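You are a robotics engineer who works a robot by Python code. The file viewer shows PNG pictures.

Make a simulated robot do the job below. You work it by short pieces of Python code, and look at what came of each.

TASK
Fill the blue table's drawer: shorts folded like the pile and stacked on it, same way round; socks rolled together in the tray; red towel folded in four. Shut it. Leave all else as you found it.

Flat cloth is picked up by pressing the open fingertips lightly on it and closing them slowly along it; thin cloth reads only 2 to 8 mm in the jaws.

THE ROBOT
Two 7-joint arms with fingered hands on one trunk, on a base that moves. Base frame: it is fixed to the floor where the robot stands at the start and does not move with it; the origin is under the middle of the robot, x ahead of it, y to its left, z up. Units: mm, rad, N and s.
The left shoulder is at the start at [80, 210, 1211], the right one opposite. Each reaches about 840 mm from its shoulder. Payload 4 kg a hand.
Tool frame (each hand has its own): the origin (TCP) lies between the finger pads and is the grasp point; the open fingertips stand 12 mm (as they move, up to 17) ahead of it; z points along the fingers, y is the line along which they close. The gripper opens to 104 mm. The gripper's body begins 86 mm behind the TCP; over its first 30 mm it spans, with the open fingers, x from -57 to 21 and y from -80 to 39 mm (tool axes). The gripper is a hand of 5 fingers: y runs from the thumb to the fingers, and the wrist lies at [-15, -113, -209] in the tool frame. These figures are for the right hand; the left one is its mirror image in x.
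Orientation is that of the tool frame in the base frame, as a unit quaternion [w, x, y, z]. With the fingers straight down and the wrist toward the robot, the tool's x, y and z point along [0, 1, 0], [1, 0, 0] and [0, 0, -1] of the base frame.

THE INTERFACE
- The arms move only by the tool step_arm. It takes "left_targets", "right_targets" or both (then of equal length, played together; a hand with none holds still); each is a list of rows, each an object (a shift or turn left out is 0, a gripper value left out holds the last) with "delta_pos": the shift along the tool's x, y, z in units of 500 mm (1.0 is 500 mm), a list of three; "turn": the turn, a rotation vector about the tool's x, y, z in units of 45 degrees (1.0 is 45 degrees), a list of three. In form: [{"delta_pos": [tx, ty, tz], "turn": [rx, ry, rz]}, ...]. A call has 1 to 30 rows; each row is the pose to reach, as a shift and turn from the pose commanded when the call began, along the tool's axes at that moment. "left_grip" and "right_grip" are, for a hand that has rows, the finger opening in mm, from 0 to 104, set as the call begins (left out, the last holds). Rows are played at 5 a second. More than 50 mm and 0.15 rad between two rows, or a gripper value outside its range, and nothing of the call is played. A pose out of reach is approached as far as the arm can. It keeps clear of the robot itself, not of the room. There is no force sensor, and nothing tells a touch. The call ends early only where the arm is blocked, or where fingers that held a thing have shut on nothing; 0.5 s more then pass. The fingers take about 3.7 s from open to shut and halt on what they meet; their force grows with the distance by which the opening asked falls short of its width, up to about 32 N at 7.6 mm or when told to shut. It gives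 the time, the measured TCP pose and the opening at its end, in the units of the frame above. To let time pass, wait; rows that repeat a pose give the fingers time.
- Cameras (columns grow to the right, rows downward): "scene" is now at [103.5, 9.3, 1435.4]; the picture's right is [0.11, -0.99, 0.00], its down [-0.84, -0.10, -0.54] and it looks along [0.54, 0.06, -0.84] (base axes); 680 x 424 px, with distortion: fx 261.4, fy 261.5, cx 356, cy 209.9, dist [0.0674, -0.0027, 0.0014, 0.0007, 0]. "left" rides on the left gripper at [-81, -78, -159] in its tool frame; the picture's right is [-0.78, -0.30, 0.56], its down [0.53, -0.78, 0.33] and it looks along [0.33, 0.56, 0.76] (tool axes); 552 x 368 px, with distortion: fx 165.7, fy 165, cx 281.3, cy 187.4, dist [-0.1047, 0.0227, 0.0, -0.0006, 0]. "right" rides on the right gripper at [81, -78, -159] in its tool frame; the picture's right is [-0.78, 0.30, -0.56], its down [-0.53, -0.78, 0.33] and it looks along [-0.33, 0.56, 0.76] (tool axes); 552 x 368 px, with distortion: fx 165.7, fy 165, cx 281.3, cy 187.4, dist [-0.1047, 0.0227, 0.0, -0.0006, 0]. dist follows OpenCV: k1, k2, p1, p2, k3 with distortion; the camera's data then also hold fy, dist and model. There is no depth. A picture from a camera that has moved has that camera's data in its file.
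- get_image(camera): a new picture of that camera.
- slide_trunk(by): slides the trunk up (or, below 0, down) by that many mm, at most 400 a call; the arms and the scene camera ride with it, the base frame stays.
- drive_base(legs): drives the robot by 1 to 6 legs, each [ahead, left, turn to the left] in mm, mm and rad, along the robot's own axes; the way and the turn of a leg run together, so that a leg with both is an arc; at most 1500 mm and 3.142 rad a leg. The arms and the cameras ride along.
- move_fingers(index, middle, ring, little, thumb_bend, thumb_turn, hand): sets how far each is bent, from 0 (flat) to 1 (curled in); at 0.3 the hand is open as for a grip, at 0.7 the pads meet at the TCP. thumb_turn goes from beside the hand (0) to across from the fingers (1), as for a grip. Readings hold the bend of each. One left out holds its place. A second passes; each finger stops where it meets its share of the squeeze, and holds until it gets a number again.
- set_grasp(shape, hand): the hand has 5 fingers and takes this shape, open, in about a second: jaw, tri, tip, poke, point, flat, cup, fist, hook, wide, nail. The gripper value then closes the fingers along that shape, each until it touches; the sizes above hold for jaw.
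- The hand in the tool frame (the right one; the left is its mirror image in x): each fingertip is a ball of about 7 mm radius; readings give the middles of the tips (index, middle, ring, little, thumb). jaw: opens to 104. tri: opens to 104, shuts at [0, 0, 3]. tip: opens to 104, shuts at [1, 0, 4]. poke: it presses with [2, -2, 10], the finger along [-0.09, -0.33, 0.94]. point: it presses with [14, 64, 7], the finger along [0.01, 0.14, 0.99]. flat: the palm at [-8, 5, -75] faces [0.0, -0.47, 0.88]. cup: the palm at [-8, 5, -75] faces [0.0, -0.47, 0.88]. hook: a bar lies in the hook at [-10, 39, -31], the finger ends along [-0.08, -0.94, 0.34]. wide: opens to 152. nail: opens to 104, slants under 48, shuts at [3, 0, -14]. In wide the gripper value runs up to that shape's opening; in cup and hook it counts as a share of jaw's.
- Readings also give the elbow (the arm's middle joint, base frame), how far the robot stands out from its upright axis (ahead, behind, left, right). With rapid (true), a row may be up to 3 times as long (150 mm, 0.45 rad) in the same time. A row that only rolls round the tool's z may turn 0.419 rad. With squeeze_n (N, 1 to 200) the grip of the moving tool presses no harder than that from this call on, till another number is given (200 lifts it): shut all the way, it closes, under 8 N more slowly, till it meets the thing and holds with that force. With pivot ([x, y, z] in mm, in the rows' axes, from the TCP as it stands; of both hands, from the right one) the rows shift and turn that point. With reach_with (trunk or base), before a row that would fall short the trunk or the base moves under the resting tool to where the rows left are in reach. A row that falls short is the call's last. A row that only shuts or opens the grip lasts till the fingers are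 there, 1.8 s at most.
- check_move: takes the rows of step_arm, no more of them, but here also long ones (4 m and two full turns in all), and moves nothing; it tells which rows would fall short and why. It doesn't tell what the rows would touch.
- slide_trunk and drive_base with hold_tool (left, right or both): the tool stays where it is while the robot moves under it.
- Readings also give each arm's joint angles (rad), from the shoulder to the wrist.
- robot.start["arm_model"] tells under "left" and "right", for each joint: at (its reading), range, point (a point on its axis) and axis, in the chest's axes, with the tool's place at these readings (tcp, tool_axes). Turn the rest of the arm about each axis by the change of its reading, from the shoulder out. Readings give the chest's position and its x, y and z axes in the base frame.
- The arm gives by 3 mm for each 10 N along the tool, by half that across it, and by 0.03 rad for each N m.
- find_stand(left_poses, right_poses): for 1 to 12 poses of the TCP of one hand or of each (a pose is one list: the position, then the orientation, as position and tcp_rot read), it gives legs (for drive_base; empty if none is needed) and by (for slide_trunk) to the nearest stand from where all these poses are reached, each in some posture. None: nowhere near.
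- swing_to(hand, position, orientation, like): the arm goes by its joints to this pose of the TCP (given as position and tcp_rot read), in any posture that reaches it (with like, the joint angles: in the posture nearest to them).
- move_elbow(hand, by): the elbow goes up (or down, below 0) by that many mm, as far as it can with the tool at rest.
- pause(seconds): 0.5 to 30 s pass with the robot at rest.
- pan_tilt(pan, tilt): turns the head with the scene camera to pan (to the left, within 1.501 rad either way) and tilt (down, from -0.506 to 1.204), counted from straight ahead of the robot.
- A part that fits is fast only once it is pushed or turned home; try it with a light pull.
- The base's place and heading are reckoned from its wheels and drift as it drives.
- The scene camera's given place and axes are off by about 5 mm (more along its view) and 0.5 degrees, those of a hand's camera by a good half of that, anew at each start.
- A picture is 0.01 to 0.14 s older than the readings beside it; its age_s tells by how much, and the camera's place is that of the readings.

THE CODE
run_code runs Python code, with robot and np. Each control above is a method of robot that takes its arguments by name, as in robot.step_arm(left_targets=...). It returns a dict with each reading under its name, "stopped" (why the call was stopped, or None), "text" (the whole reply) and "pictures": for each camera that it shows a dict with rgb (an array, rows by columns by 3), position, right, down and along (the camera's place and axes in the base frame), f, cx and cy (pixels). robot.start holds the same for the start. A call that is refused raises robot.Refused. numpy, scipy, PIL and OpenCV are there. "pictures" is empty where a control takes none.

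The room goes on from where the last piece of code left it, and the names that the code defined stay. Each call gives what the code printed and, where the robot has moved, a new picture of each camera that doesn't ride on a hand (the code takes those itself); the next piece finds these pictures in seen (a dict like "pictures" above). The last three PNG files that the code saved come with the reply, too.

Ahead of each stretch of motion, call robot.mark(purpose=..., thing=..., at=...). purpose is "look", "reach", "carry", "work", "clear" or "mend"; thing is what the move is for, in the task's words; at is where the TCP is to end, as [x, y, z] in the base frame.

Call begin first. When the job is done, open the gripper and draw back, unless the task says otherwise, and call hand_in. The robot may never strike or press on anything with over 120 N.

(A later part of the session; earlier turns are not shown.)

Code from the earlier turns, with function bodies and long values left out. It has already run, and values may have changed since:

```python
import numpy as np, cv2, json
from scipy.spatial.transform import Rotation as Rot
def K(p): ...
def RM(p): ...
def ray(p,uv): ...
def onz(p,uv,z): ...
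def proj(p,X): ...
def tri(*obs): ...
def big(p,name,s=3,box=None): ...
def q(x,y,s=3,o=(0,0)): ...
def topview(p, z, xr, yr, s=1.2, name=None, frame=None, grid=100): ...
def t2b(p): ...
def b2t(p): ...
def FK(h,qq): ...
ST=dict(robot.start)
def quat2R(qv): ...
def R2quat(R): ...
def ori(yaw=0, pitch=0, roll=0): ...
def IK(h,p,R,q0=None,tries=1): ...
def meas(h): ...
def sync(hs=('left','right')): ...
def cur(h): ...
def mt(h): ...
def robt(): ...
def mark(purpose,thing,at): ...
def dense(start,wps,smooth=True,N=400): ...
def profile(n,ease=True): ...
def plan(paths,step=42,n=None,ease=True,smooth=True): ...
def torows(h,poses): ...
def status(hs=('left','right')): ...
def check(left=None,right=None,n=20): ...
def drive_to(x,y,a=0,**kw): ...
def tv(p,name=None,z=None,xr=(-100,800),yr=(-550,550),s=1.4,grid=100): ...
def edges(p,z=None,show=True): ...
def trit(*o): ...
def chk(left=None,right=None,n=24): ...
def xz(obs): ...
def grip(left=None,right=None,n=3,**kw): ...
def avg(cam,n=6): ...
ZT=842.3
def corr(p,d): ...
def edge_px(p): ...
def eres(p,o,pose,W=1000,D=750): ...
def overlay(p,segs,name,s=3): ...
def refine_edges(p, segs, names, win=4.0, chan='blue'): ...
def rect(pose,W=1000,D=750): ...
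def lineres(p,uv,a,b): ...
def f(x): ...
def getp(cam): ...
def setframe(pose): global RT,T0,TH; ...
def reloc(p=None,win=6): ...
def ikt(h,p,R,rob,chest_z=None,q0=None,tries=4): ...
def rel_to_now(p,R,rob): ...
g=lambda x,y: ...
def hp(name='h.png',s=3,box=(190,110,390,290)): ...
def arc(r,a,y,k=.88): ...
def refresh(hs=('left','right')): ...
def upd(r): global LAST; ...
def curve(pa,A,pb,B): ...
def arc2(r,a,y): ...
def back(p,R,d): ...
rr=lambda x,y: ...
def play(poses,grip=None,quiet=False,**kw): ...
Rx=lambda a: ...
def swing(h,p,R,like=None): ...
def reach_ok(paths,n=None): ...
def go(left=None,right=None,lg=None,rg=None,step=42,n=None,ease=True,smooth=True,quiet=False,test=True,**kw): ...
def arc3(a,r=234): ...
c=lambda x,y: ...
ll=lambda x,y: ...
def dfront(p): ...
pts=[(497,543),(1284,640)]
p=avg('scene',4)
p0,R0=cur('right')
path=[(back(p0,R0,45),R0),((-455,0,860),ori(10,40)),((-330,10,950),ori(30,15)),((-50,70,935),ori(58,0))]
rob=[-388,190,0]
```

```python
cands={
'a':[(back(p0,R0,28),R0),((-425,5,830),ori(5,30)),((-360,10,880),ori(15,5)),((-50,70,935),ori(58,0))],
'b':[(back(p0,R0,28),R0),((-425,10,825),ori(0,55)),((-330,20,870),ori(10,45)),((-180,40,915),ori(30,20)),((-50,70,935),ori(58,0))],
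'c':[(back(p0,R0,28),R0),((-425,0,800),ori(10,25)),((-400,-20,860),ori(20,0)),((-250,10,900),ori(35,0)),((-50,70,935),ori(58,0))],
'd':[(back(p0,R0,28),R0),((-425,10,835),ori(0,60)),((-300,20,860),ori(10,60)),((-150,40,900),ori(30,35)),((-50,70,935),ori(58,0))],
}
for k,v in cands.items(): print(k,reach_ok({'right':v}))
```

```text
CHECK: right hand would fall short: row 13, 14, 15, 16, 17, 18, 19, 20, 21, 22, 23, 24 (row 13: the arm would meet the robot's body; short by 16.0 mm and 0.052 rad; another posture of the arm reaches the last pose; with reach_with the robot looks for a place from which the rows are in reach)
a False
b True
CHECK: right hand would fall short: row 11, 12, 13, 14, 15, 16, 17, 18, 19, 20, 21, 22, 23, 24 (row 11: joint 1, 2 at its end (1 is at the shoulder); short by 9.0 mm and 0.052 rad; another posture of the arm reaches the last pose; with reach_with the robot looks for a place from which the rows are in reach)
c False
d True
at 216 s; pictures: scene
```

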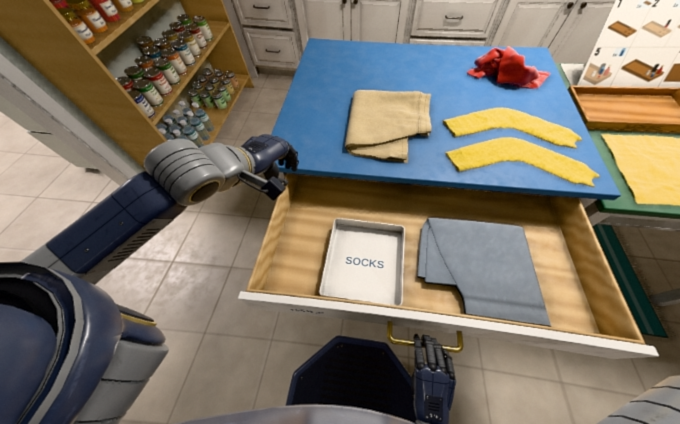

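```python
path=[(back(p0,R0,30),R0),((-428,10,850),ori(0,60)),((-340,20,895),ori(10,55)),((-170,40,920),ori(30,30)),((-50,70,935),ori(58,0))]
if reach_ok({'right':path}):
    mark('clear','drawer handle',(-430,10,850))
    grip(right=44,n=2)
    mark('reach','shorts',(240,150,868))
    go(right=path)
    drive_to(-388,190,0)
    p=reloc(win=8); big(p,'s.png',2); status()
```

```text
right at [-412.8   12.   756.8] err [-2.   0.4  1.6] ang 0.6 open 44.5 elbow [-706. -183.  997.] q [-32. -41. -26.  69.  45.  88. -34.]
right at [-51.5  68.2 936.4] err [-1.5 -1.8  1.4] ang 0.6 open 45.0 elbow [-347.  -57.  973.] q [ -4.  41.  -1.  80.  30. -96. -44.]
stopped None robot [-382.952, 191.453, 0.004]
reloc [3.3826, 2.2689, 0.0029] {'front': 60, 'right': 67, 'back': 74, 'left': 52} res 0.11
robot [-385.776, 190.32, 0.001]
left at [ 77.  392.4 983.7] err [0. 0. 0.] ang 0.0 open 25.8 elbow [-274.  653. 1057.] q [ 78.  59. -89. 125.  39. -62.  31.]
right at [168.9 119.9 936.5] err [0. 0. 0.] ang 0.0 open 45.0 elbow [-125.   -9.  973.] q [ -4.  41.  -1.  80.  30. -96. -44.]
at 225 s; pictures: scene, s.png
```

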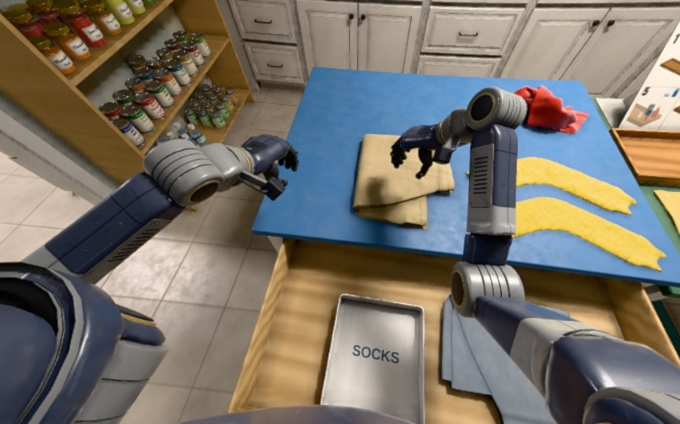

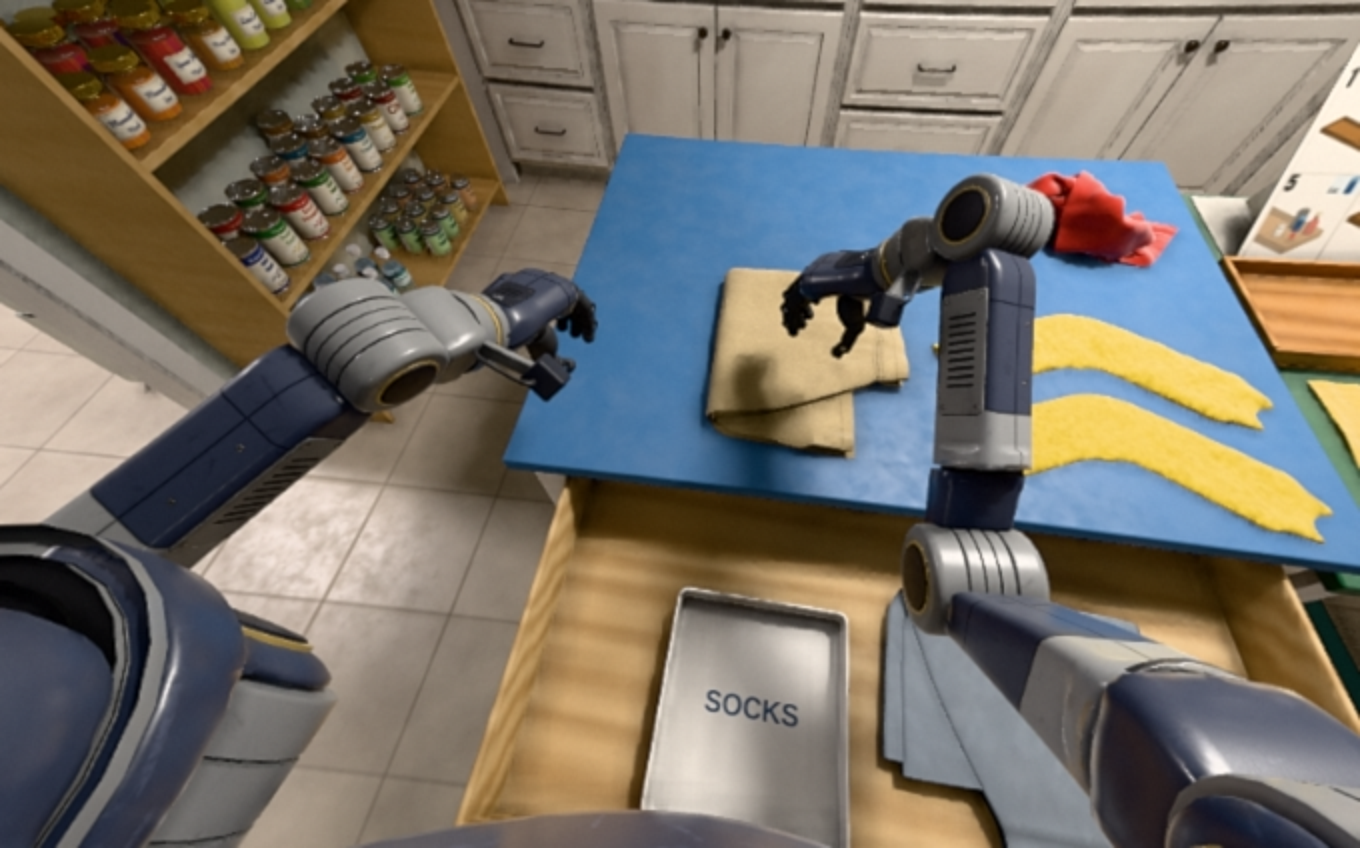

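```python
go(right=[((225,145,905),ori(60,1)),((240,150,872),ori(60,1))],rg=104,n=8)
for k in range(7):
    e=mt('right')[0]-cur('right')[0]
    if e[2]>2.8: break
    go(right=[(cur('right')[0]+[0,0,-3],None)],n=1,ease=False)
print(ST['right_fingertips'])
p=getp('scene');big(p,'s.png',4,(320,100,520,260));hp()
```

```text
right at [240.2 150.4 871.9] err [ 0.2  0.4 -0.1] ang 0.4 open 98.5 elbow [ -94.    2. 1001.] q [ -6.  49.  -1.  52.  31. -78. -53.]
right at [240.4 149.8 869.3] err [ 0.4 -0.2  0.3] ang 0.4 open 98.5 elbow [ -94.    2. 1001.] q [ -6.  49.  -1.  52.  31. -78. -53.]
right at [239.9 149.8 865.7] err [-0.1 -0.2 -0.3] ang 0.3 open 98.5 elbow [-96.   1. 999.] q [ -6.  49.  -1.  52.  31. -77. -53.]
right at [240.1 150.4 863.3] err [0.1 0.4 0.3] ang 0.3 open 98.5 elbow [-97.   1. 999.] q [ -6.  49.  -1.  51.  31. -77. -53.]
right at [240.3 150.  860.8] err [0.3 0.  0.8] ang 0.3 open 98.5 elbow [-97.   1. 999.] q [ -6.  49.  -1.  51.  31. -76. -54.]
right at [240.4 149.9 858.8] err [ 0.4 -0.1  1.8] ang 0.2 open 98.0 elbow [-97.   1. 999.] q [ -6.  49.  -1.  51.  31. -76. -54.]
right at [240.3 149.6 857.5] err [ 0.3 -0.4  3.5] ang 0.4 open 91.8 elbow [-99.   2. 997.] q [ -6.  48.  -1.  51.  31. -76. -54.]
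right at [240.9 150.5 857.3] err [0.9 0.5 6.3] ang 0.6 open 93.0 elbow [-98.   2. 997.] q [ -6.  48.  -1.  51.  32. -75. -54.]
[[5.8, 53.2, 3.8], [-11.3, 58.5, 3.5], [-27.0, 59.2, 1.7], [-43.3, 57.1, -18.6], [-0.1, -58.8, 0.7]]
at 232 s; pictures: scene, s.png, h.png
```

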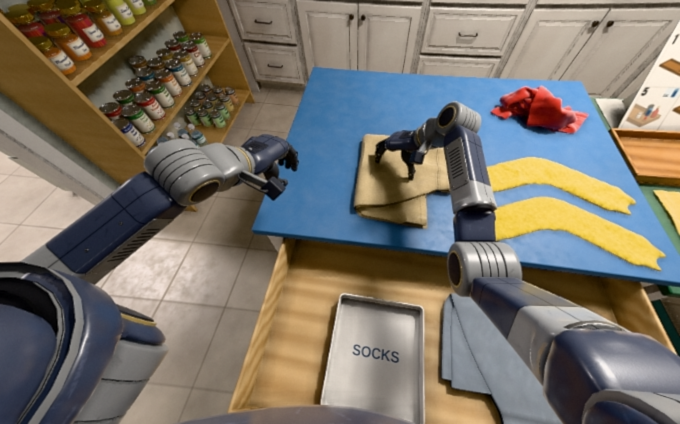

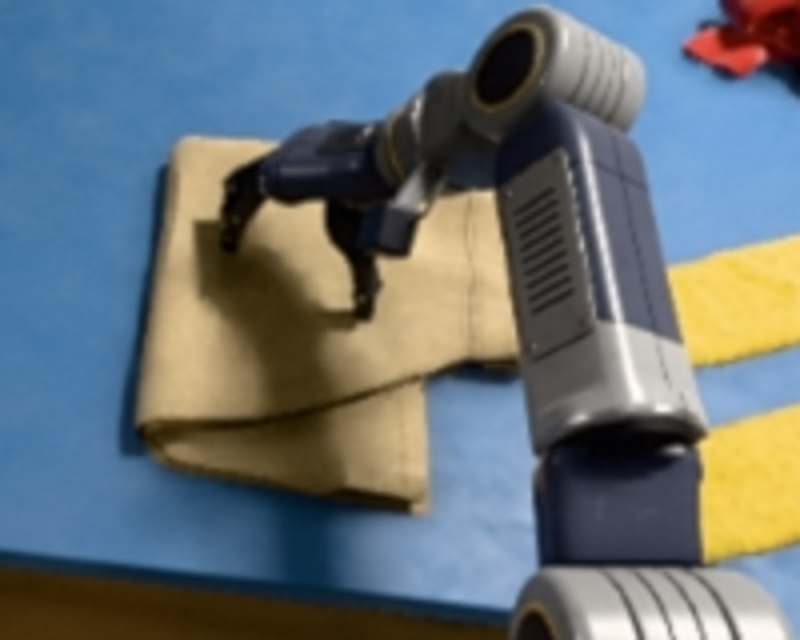

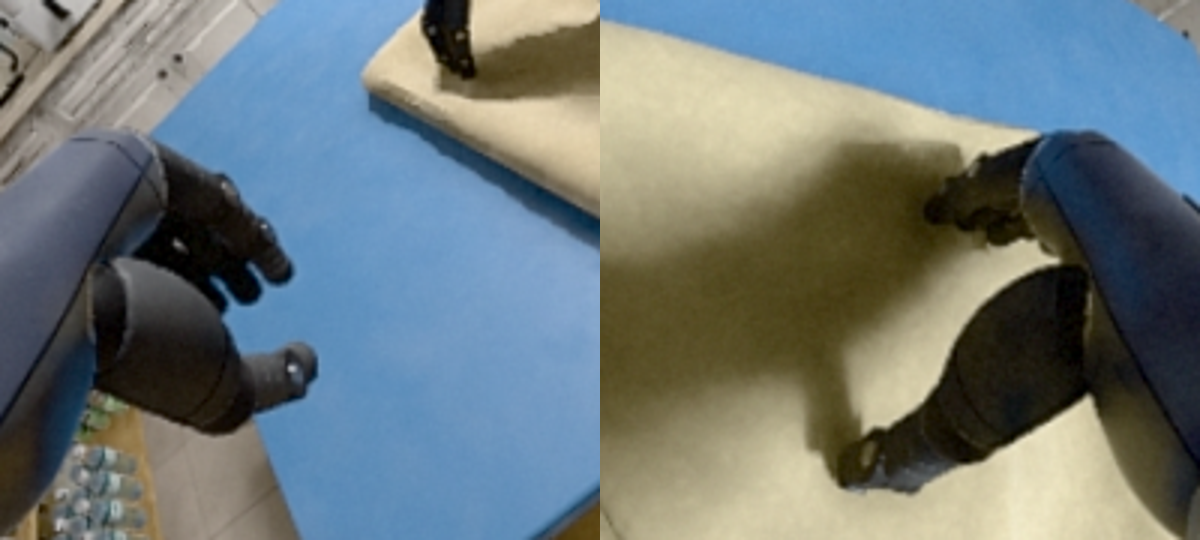

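```python
mark('work','shorts',(185,170,854))
go(right=[((222,172,853.5),ori(28,1.8))],n=9)
p=getp('scene');big(p,'s.png',4,(320,100,520,260));tv(p,'t.png',z=ZT+12,xr=(-20,450),yr=(-150,450),s=2,grid=50)
big(getp('left'),'l.png',2)
```

```text
right at [223.  171.1 858. ] err [ 1.  -0.9  4.5] ang 0.4 open 92.5 elbow [-149.   20.  960.] q [-15.  37.  -1.  69.   8. -68. -12.]
at 235 s; pictures: scene, s.png, t.png, l.png
```

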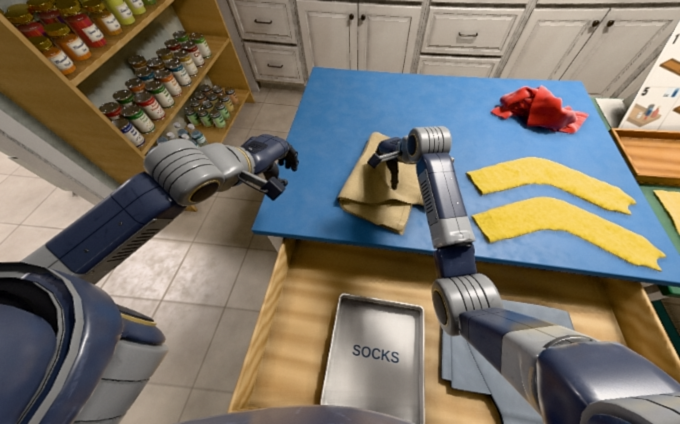

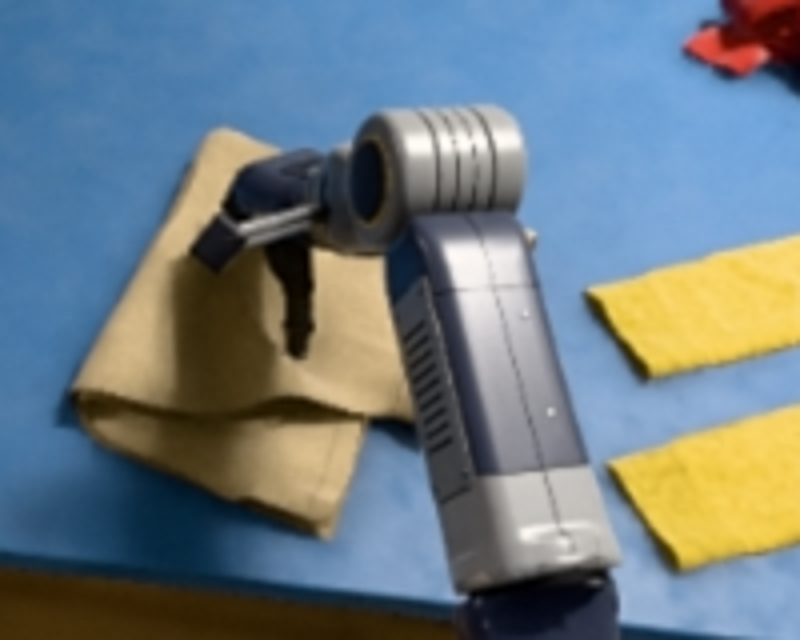

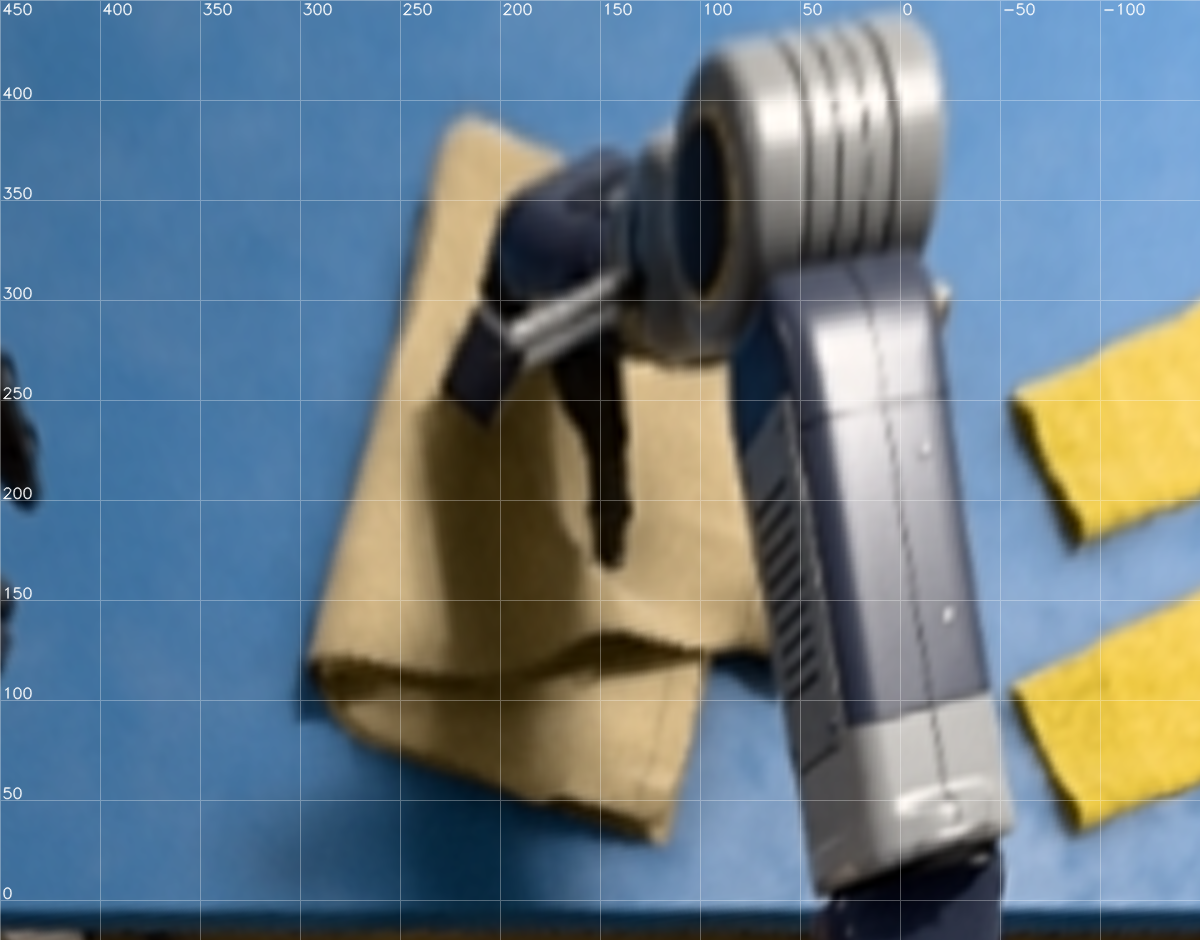

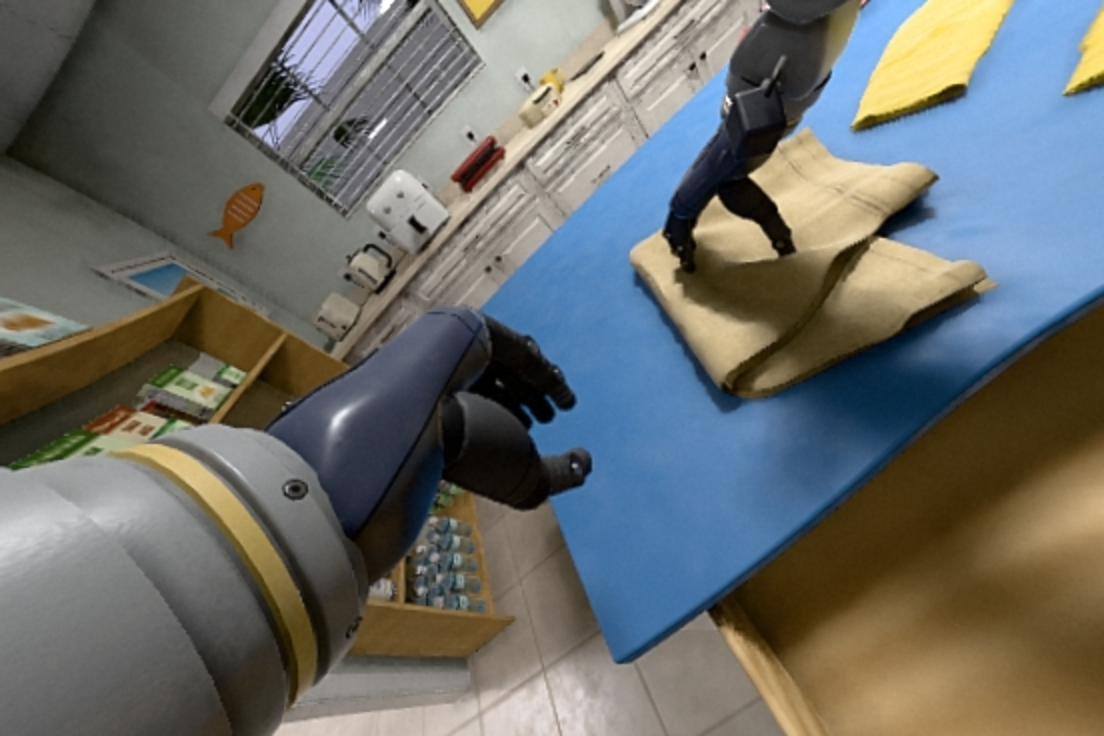

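```python
mark('reach','shorts',(330,230,862))
go(right=[((222,172,885),ori(30,1)),((270,170,925),ori(55,0))],n=7)
p=avg('scene',3);big(p,'s.png',4,(320,100,520,260));tv(p,'t.png',z=ZT+18,xr=(-20,450),yr=(-150,450),s=2,grid=50)
pl=avg('left',3);big(pl,'l.png',5,(290,40,520,220))
```

```text
right at [269.7 169.4 925.5] err [-0.3 -0.6  0.5] ang 0.1 open 97.8 elbow [ -65.   17. 1037.] q [ -9.  58.  -1.  47.  27. -78. -44.]
at 238 s; pictures: scene, s.png, t.png, l.png
```

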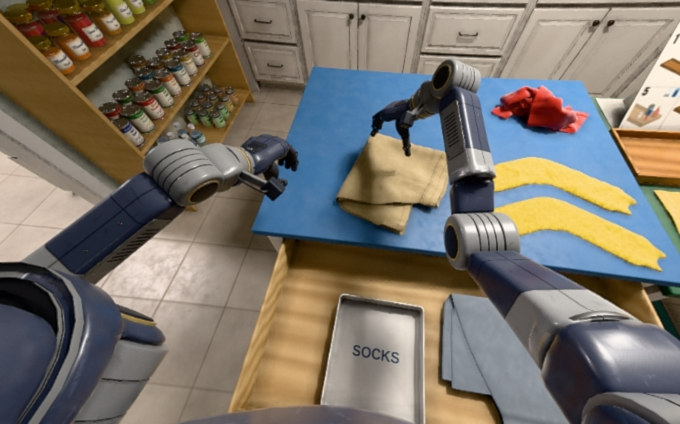

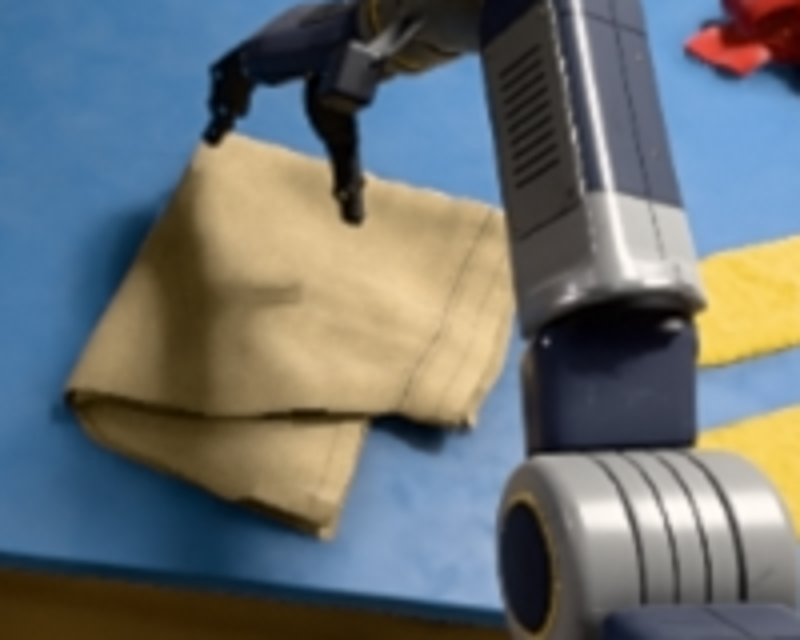

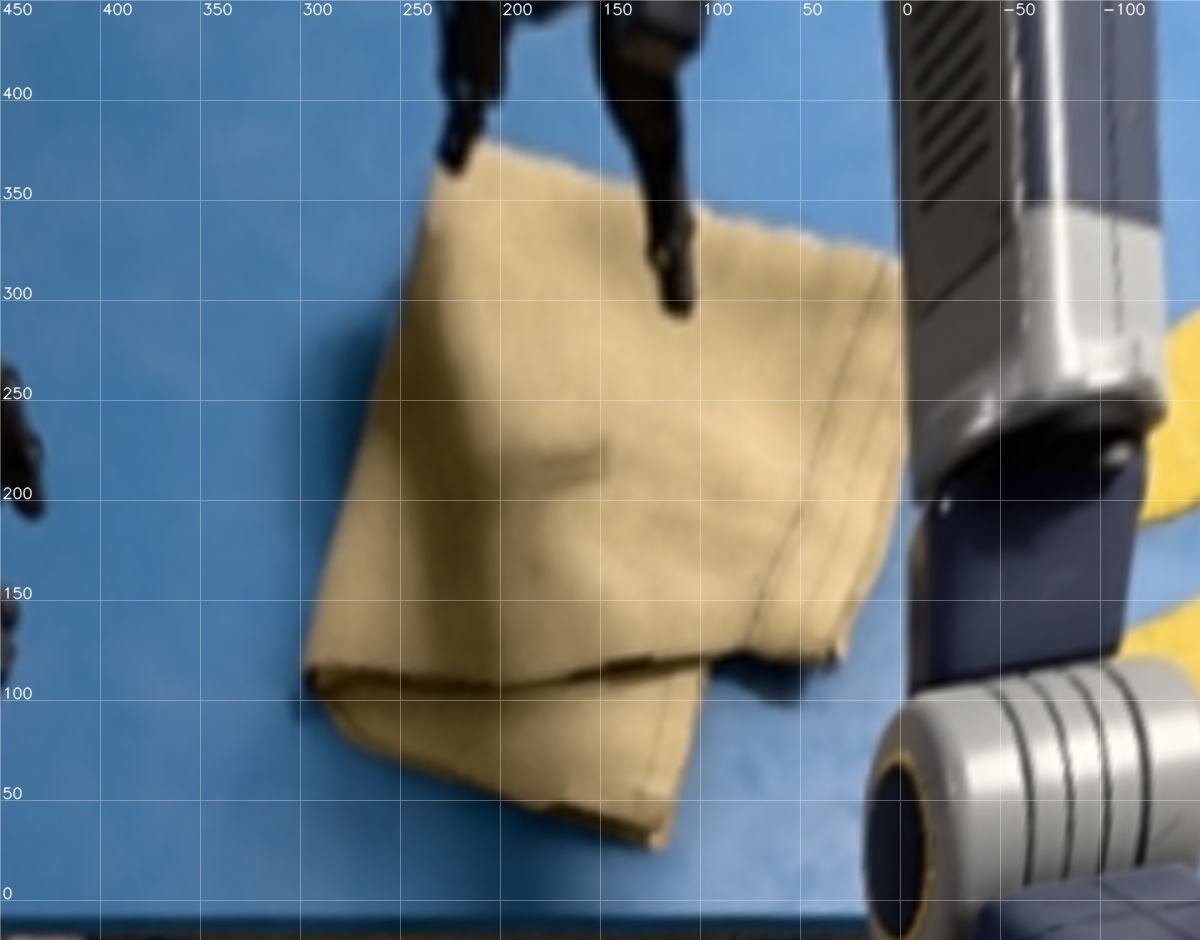

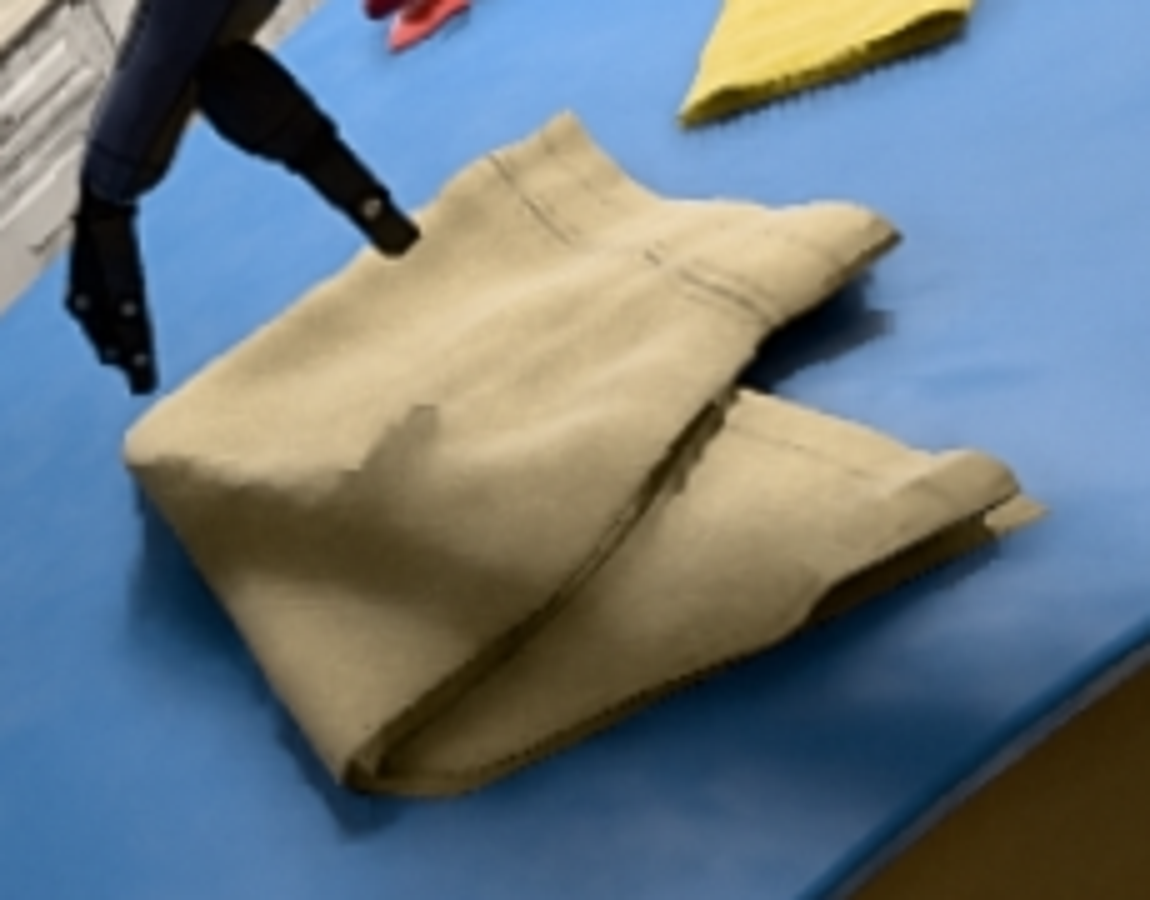

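```python
S=lambda x,y:(p,q(x,y,4,(320,100))); L=lambda x,y:(pl,q(x,y,5,(290,40)))
print('near',trit(S(68,393),L(345,778)))
print('far',trit(S(207,140),L(127,447)))
print('waist',trit(S(475,427),L(900,237)))
print('hem',trit(S(332,538),L(1045,515)))
print('contact',b2t(onz(*L(455,797),ZT+2)), b2t(onz(*S(105,450),ZT+2)))
for st in [(-385,225,15),(-385,225,22),(-385,225,30)]:
    rob=[st[0],st[1],np.radians(st[2])]
    for pit in (0,-12,-20):
        print(st,pit,'R',*ikt('right',(322,225,862),ori(66,pit),rob),'L',*ikt('left',(130,275,862),ori(58,pit),rob))
```

```text
near (array([115.3, 296.6, 857.1]), [0.0, 0.0])
far (array([357.6, 226.9, 870.8]), [0.7, 0.7])
waist (array([122.8,  26.1, 856. ]), [0.2, 0.2])
hem (array([ 33.9, 115.2, 844.7]), [0.8, 0.8])
contact [ 89.2 276.  844.3] [ 81.4 266.7 844.3]
(-385, 225, 15) 0 R [  7.  60.   2.  31.  30. -73. -63.] 0.0 [  -8.   79. 1044.] L [ -21.   61.  -66.   55.   18. -103.  108.] 0.0 [-105.  440. 1058.]
(-385, 225, 15) -12 R [  4.  70.  -3.  17.  24. -72. -58.] 0.0 [  14.   93. 1088.] L [ -17.   60.  -59.   56.   23. -101.  102.] 0.0 [-110.  455. 1051.]
(-385, 225, 15) -20 R [  2.  78. -32.   3.  45. -69. -55.] 4.3 [  29.   98. 1131.] L [-14.  62. -60.  55.  33. -98. 100.] 0.0 [-105.  471. 1060.]
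(-385, 225, 22) 0 R [ 14.  54.   4.  43.  29. -78. -63.] 0.0 [  -5.   91. 1018.] L [-31.  63. -64.  46.  18. -99. 105.] 0.0 [-127.  425. 1070.]
(-385, 225, 22) -12 R [ 12.  61.  -2.  33.  22. -80. -56.] 0.0 [  16.  101. 1049.] L [-26.  65. -64.  46.  30. -95. 101.] 0.0 [-121.  448. 1079.]
(-385, 225, 22) -20 R [ 10.  68.  -6.  22.  19. -79. -53.] 0.0 [  31.  112. 1079.] L [-23.  66. -63.  45.  38. -93.  98.] 0.0 [-119.  460. 1083.]
(-385, 225, 30) 0 R [ 22.  49.  10.  52.  26. -84. -64.] 0.0 [ -2. 116. 999.] L [-41.  70. -74.  34.  30. -91. 105.] 0.0 [-143.  409. 1105.]
(-385, 225, 30) -12 R [ 19.  55.   7.  45.  15. -86. -59.] 0.0 [  17.  129. 1022.] L [-38.  70. -66.  34.  34. -89.  97.] 0.0 [-143.  426. 1101.]
(-385, 225, 30) -20 R [ 20.  59.  -3.  37.  17. -87. -53.] 0.0 [  33.  124. 1042.] L [-35.  73. -70.  32.  48. -86.  94.] 0.0 [-137.  439. 1115.]
at 238 s; pictures: none, as the robot has not moved
```

```python
drive_to(-385,228,np.radians(22),hold_tool='both')
r=upd(robot.pan_tilt(pan=-0.3,tilt=1.0))
p=reloc(win=10); sync(); big(p,'s.png',2); status()
tv(p,'t.png',z=ZT+18,xr=(-20,450),yr=(-150,450),s=2,grid=50)
```

```text
stopped None robot [-386.51, 226.829, 0.383]
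reloc [2.4499, 4.9692, 0.0116] {'front': 24, 'right': 63, 'back': 60, 'left': 52} res 0.13
robot [-386.377, 226.254, 0.371]
left at [ 78.2 387.8 984.1] err [0. 0. 0.] ang 0.0 open 25.8 elbow [-248.  675. 1070.] q [ 32.  63. -82. 109.  35. -63.  39.]
right at [269.1 163.4 924.5] err [0. 0. 0.] ang 0.0 open 97.8 elbow [-45.  76. 980.] q [ 17.  43.   6.  74.  26. -94. -49.]
at 245 s; pictures: scene, s.png, t.png
```

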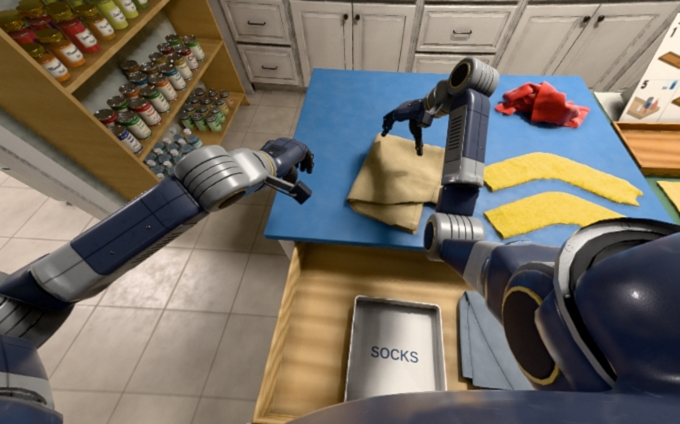

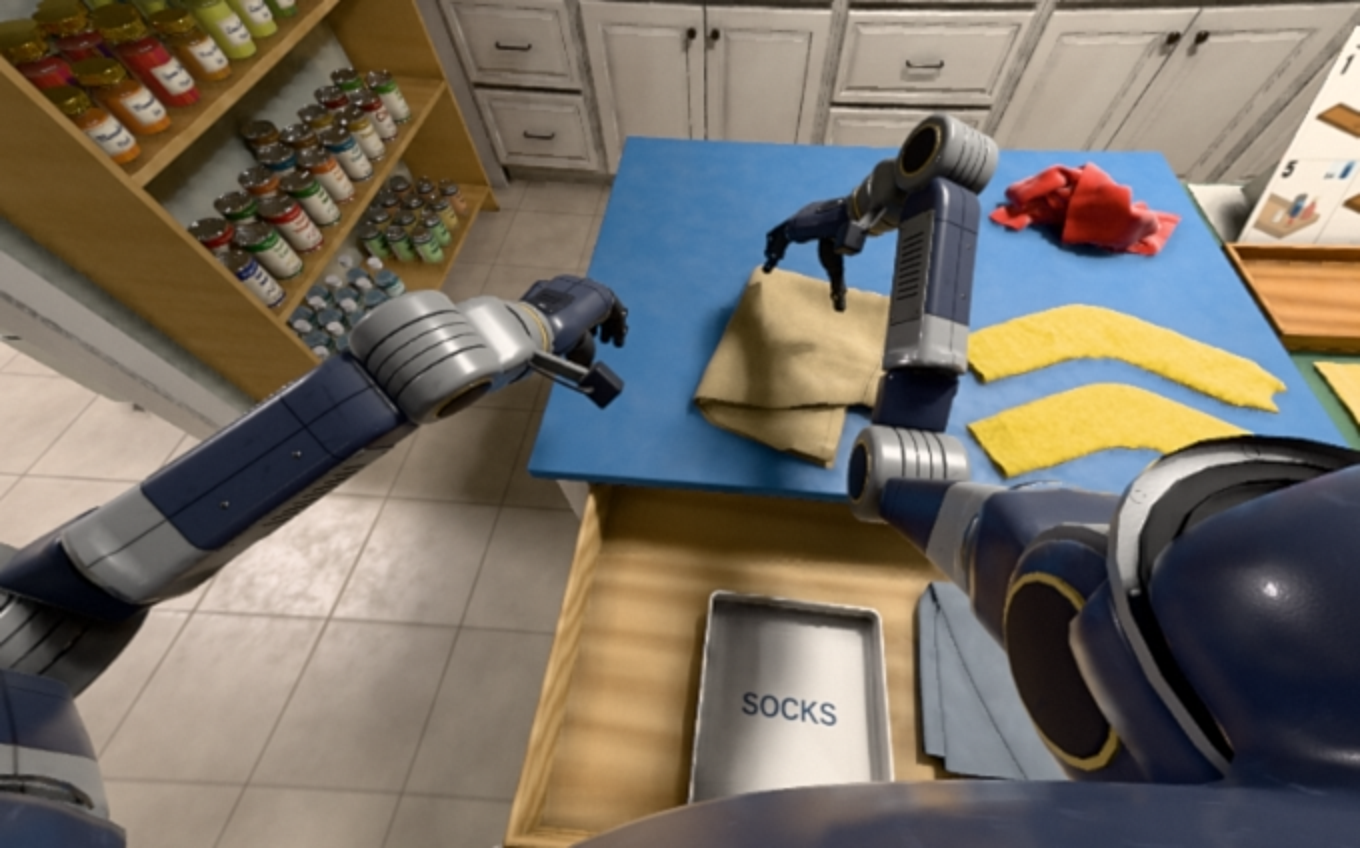

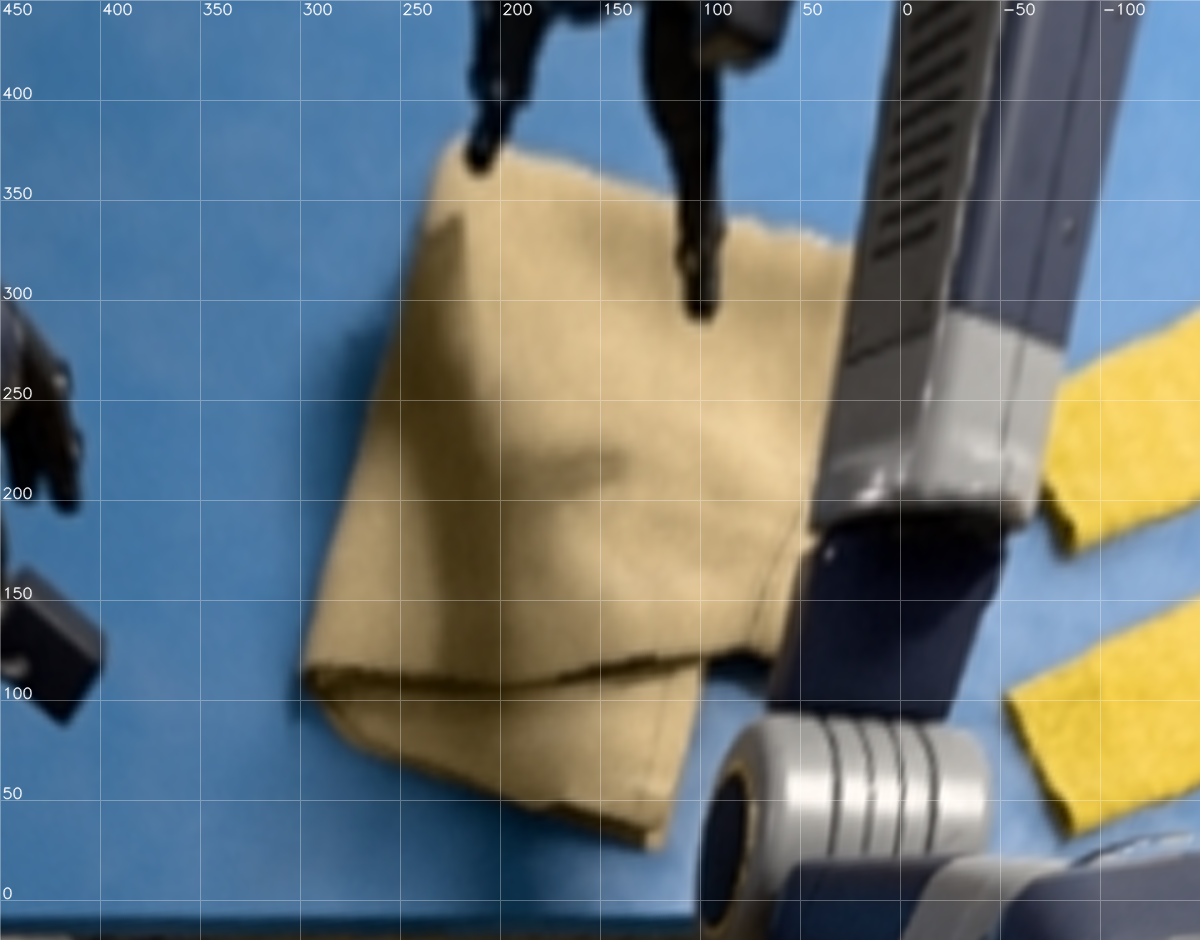

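```python
hd=lambda a:np.array([np.cos(np.radians(a)),np.sin(np.radians(a)),0])
YL,YR,PI=59,67,-15
TL=np.array([130,249,0.]);TR=np.array([317,195,0.])
oL=TL+33*hd(YL);oR=TR+33*hd(YR);cL=TL+9*hd(YL);cR=TR+9*hd(YR)
Z=lambda z:np.array([0,0,z],float)
M0=(cL+cR)/2
def bar(M,da,z,pit,sp=0):
    A=Rot.from_euler('z',da,degrees=True).as_matrix()
    M=np.array([M[0],M[1],z],float)
    return (M+A@(cL-M0),ori(YL+da-sp,pit)),(M+A@(cR-M0)+0,ori(YR+da+sp,pit))
lift=[bar(M0[:2]+[-8,-20],0,930,-5),bar(M0[:2]+[-20,-30],-12,1040,8),bar((170,230),-35,1140,15),bar((140,290),-52,1150,15)]
PL=[(oL+Z(915),ori(YL,PI)),(oL+Z(862),ori(YL,PI)),(cL+Z(856),ori(YL,PI))]
PR=[(oR+Z(915),ori(YR,PI)),(oR+Z(862),ori(YR,PI)),(cR+Z(856),ori(YR,PI))]
print(reach_ok({'left':PL[:2],'right':PR[:2]}))
def test_rows(L,R):
    r=robot.check_move(left_targets=torows('left',L),right_targets=torows('right',R))
    print(' | '.join(l for l in r['text'].split('\n') if 'fingertips' not in l)[:600])
test_rows([(np.array(a),b) for a,b in PL]+[l for l,r in lift],[(np.array(a),b) for a,b in PR]+[r for l,r in lift])
```

```text
True
every row is in reach
at 247 s; pictures: scene
```

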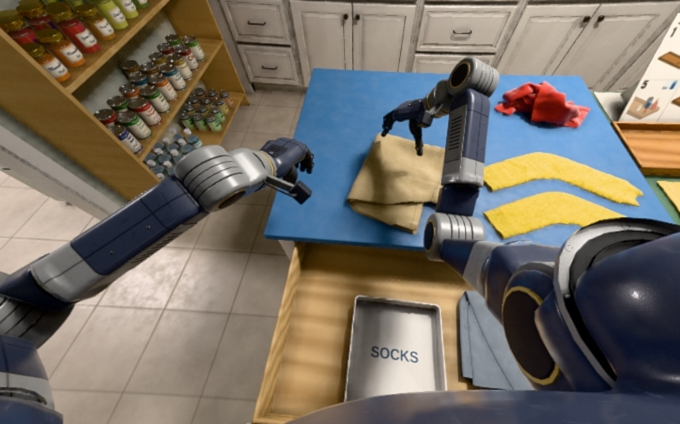

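```python
mark('reach','shorts',oR+Z(862))
go(left=[PL[0],(oL+Z(880),ori(YL,PI))],right=[PR[0],(oR+Z(880),ori(YR,PI))],lg=55,rg=55)
hp('h0.png')
print(ST['left_fingertips'],ST['right_fingertips'])
p=getp('scene');big(p,'s.png',4,(320,100,520,260))
```

```text
left at [144.8 275.8 881.7] err [-2.2 -1.5  1.7] ang 0.4 open 54.2 elbow [-116.  445. 1089.] q [-27.  68. -59.  43.  31. -96.  98.]
right at [329.1 226.2 880.8] err [-0.8  0.8  0.8] ang 0.2 open 54.8 elbow [  25.  108. 1072.] q [ 11.  66.  -2.  28.  20. -81. -56.]
[[-5.7, 33.7, 4.5], [11.3, 34.2, 3.6], [27.3, 35.1, 0.2], [42.4, 36.7, -11.5], [0.6, -36.4, 3.2]] [[5.5, 34.7, 3.6], [-11.5, 34.7, 3.5], [-27.1, 36.6, 0.8], [-42.3, 36.9, -11.6], [0.0, -35.0, 3.1]]
at 251 s; pictures: scene, h0.png, s.png
```

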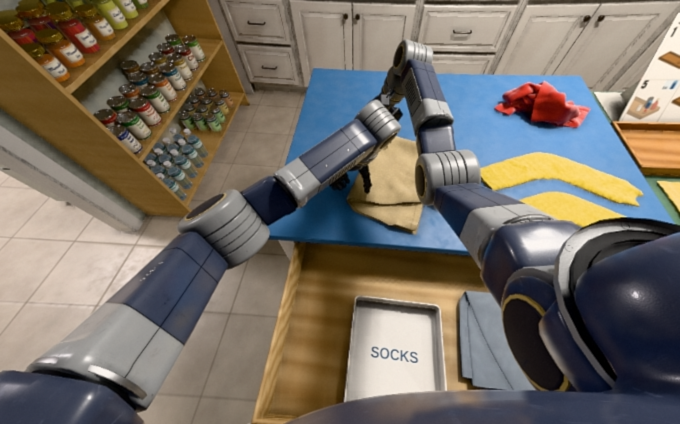

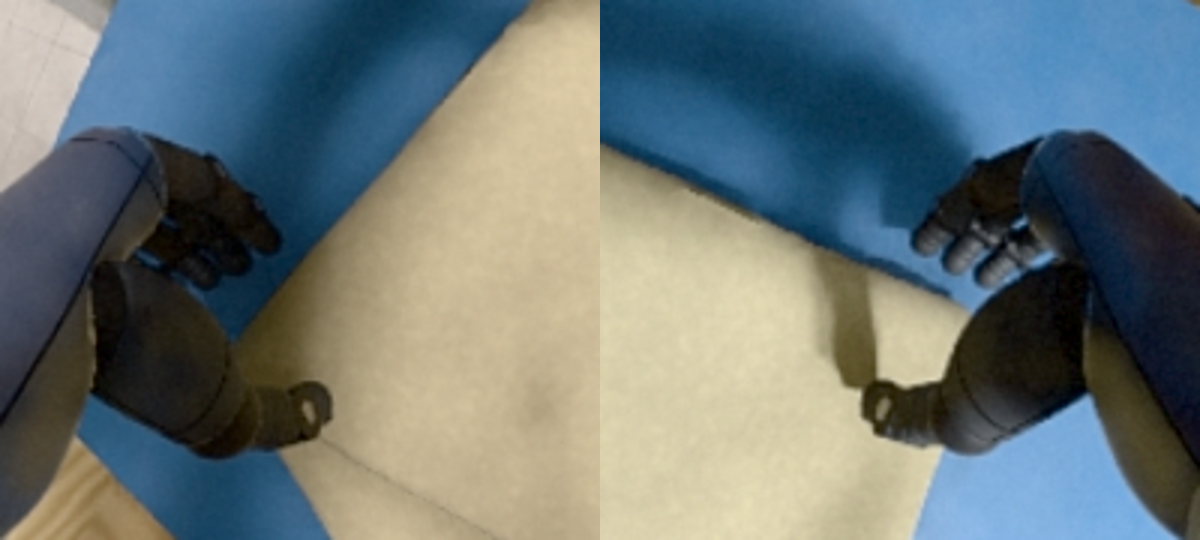

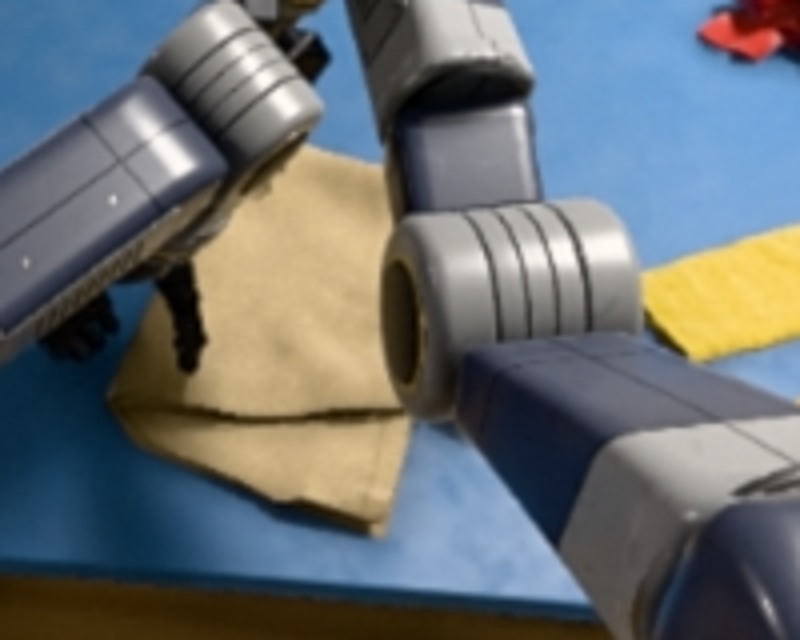

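```python
sync()
go(left=[(oL+Z(862.5),ori(YL,PI))],right=[(oR+Z(862.5),ori(YR,PI))],n=3,test=False)
go(left=[(cL+Z(856),ori(YL,PI))],right=[(cR+Z(856),ori(YR,PI))],lg=0,rg=0,n=10,ease=False,test=False)
hp('h0.png')
print(ST['left_fingertips'],ST['right_fingertips'])
p=getp('scene');big(p,'s.png',4,(320,100,520,260))
```

```text
left at [146.8 278.  863. ] err [-0.2  0.7  0.5] ang 0.4 open 54.2 elbow [-119.  443. 1082.] q [-27.  67. -59.  41.  30. -93.  98.]
right at [330.2 225.5 862.1] err [ 0.3  0.1 -0.4] ang 0.3 open 54.8 elbow [  25.  109. 1071.] q [ 11.  66.  -2.  25.  20. -78. -57.]
left at [134.7 257.3 857.7] err [0.1 0.6 1.7] ang 0.5 open 0.5 elbow [-119.  433. 1081.] q [-29.  66. -61.  41.  32. -94. 102.]
right at [320.3 203.4 857.6] err [-0.3  0.2  1.6] ang 0.3 open 3.2 elbow [  15.   97. 1051.] q [ 13.  62.  -2.  32.  20. -82. -58.]
[[-6.3, 10.2, 5.2], [10.1, 6.4, 5.2], [27.0, 1.1, -0.4], [43.0, 3.7, -11.6], [-0.9, -17.9, 4.2]] [[6.1, 5.4, 3.6], [-11.0, 2.2, 5.1], [-28.0, 2.5, 0.2], [-43.0, 5.9, -11.3], [1.6, -21.1, 4.0]]
at 255 s; pictures: scene, h0.png, s.png
```

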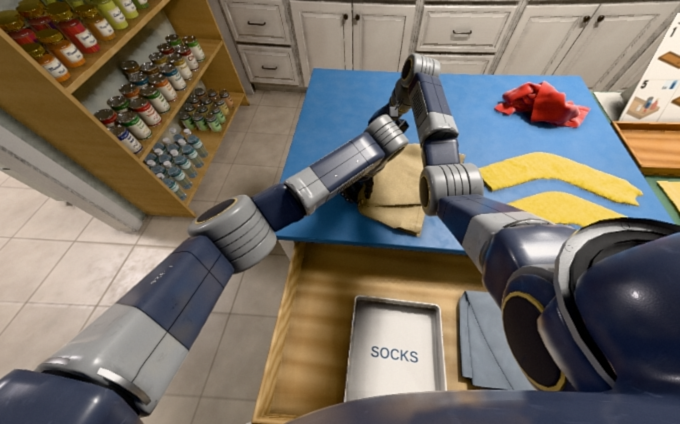

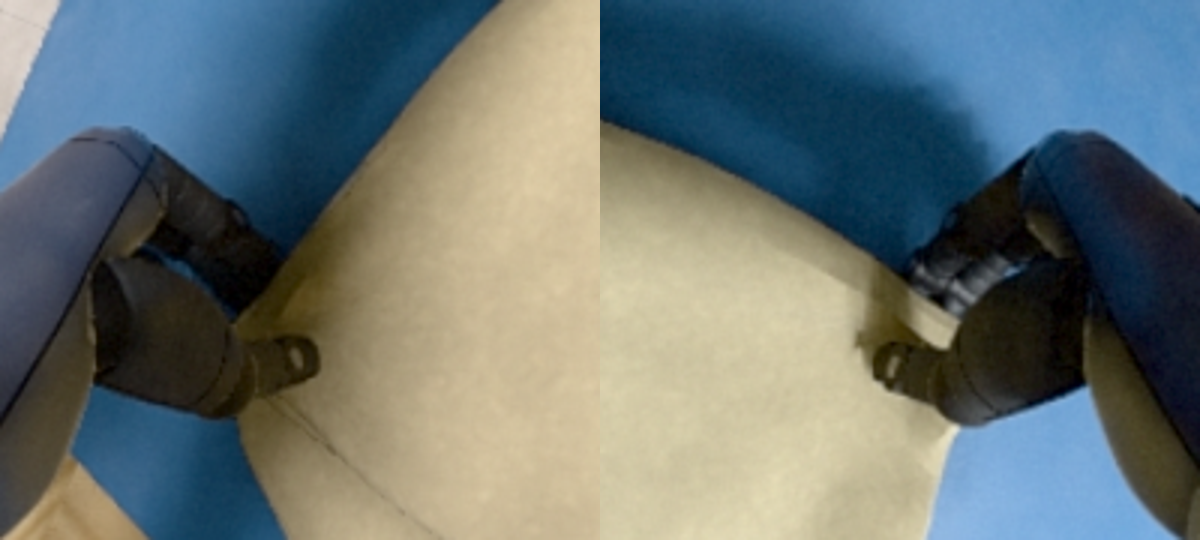

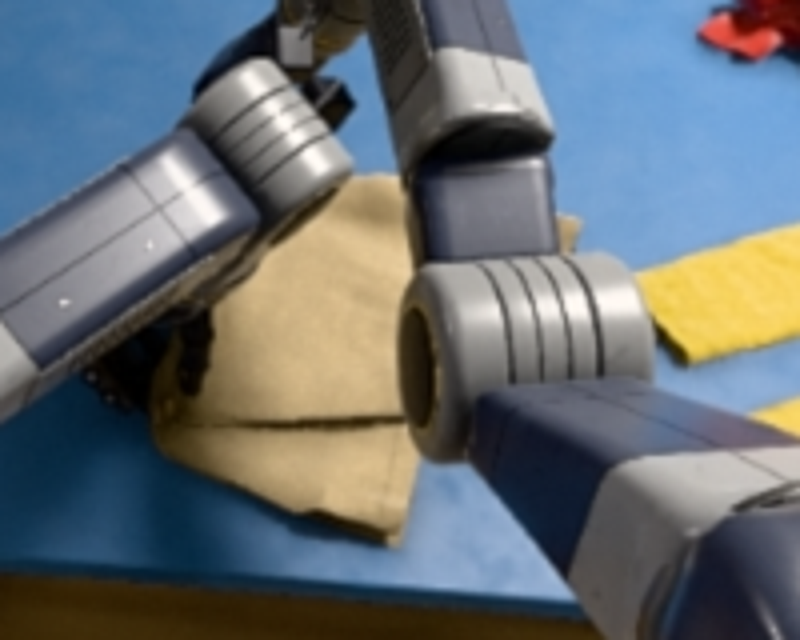

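```python
mark('carry','shorts',(-75,-255,765))
l,r=bar(M0[:2]+[-3,-8],0,905,-10)
go(left=[l],right=[r],n=6)
hp('h0.png')
print(ST['left_fingertips'],ST['right_fingertips'])
p=getp('scene');big(p,'s.png',4,(320,100,520,260))
```

```text
left at [131.9 249.1 905.3] err [0.3 0.4 0.3] ang 0.6 open 0.0 elbow [-112.  425. 1099.] q [ -30.   70.  -61.   45.   30. -101.  103.]
right at [317.4 194.5 904.7] err [-0.2 -0.8 -0.3] ang 0.4 open 0.0 elbow [  12.   89. 1044.] q [ 15.  60.   0.  43.  23. -89. -58.]
[[-7.5, 7.1, 5.3], [6.2, 5.7, 5.1], [27.0, -0.7, -0.1], [42.9, 1.6, -12.0], [-2.8, -12.1, 2.4]] [[5.9, 3.2, 3.9], [-11.0, 2.3, 5.5], [-28.3, 2.1, 1.6], [-43.5, 2.1, -12.7], [1.4, -14.7, 3.7]]
at 257 s; pictures: scene, h0.png, s.png
```

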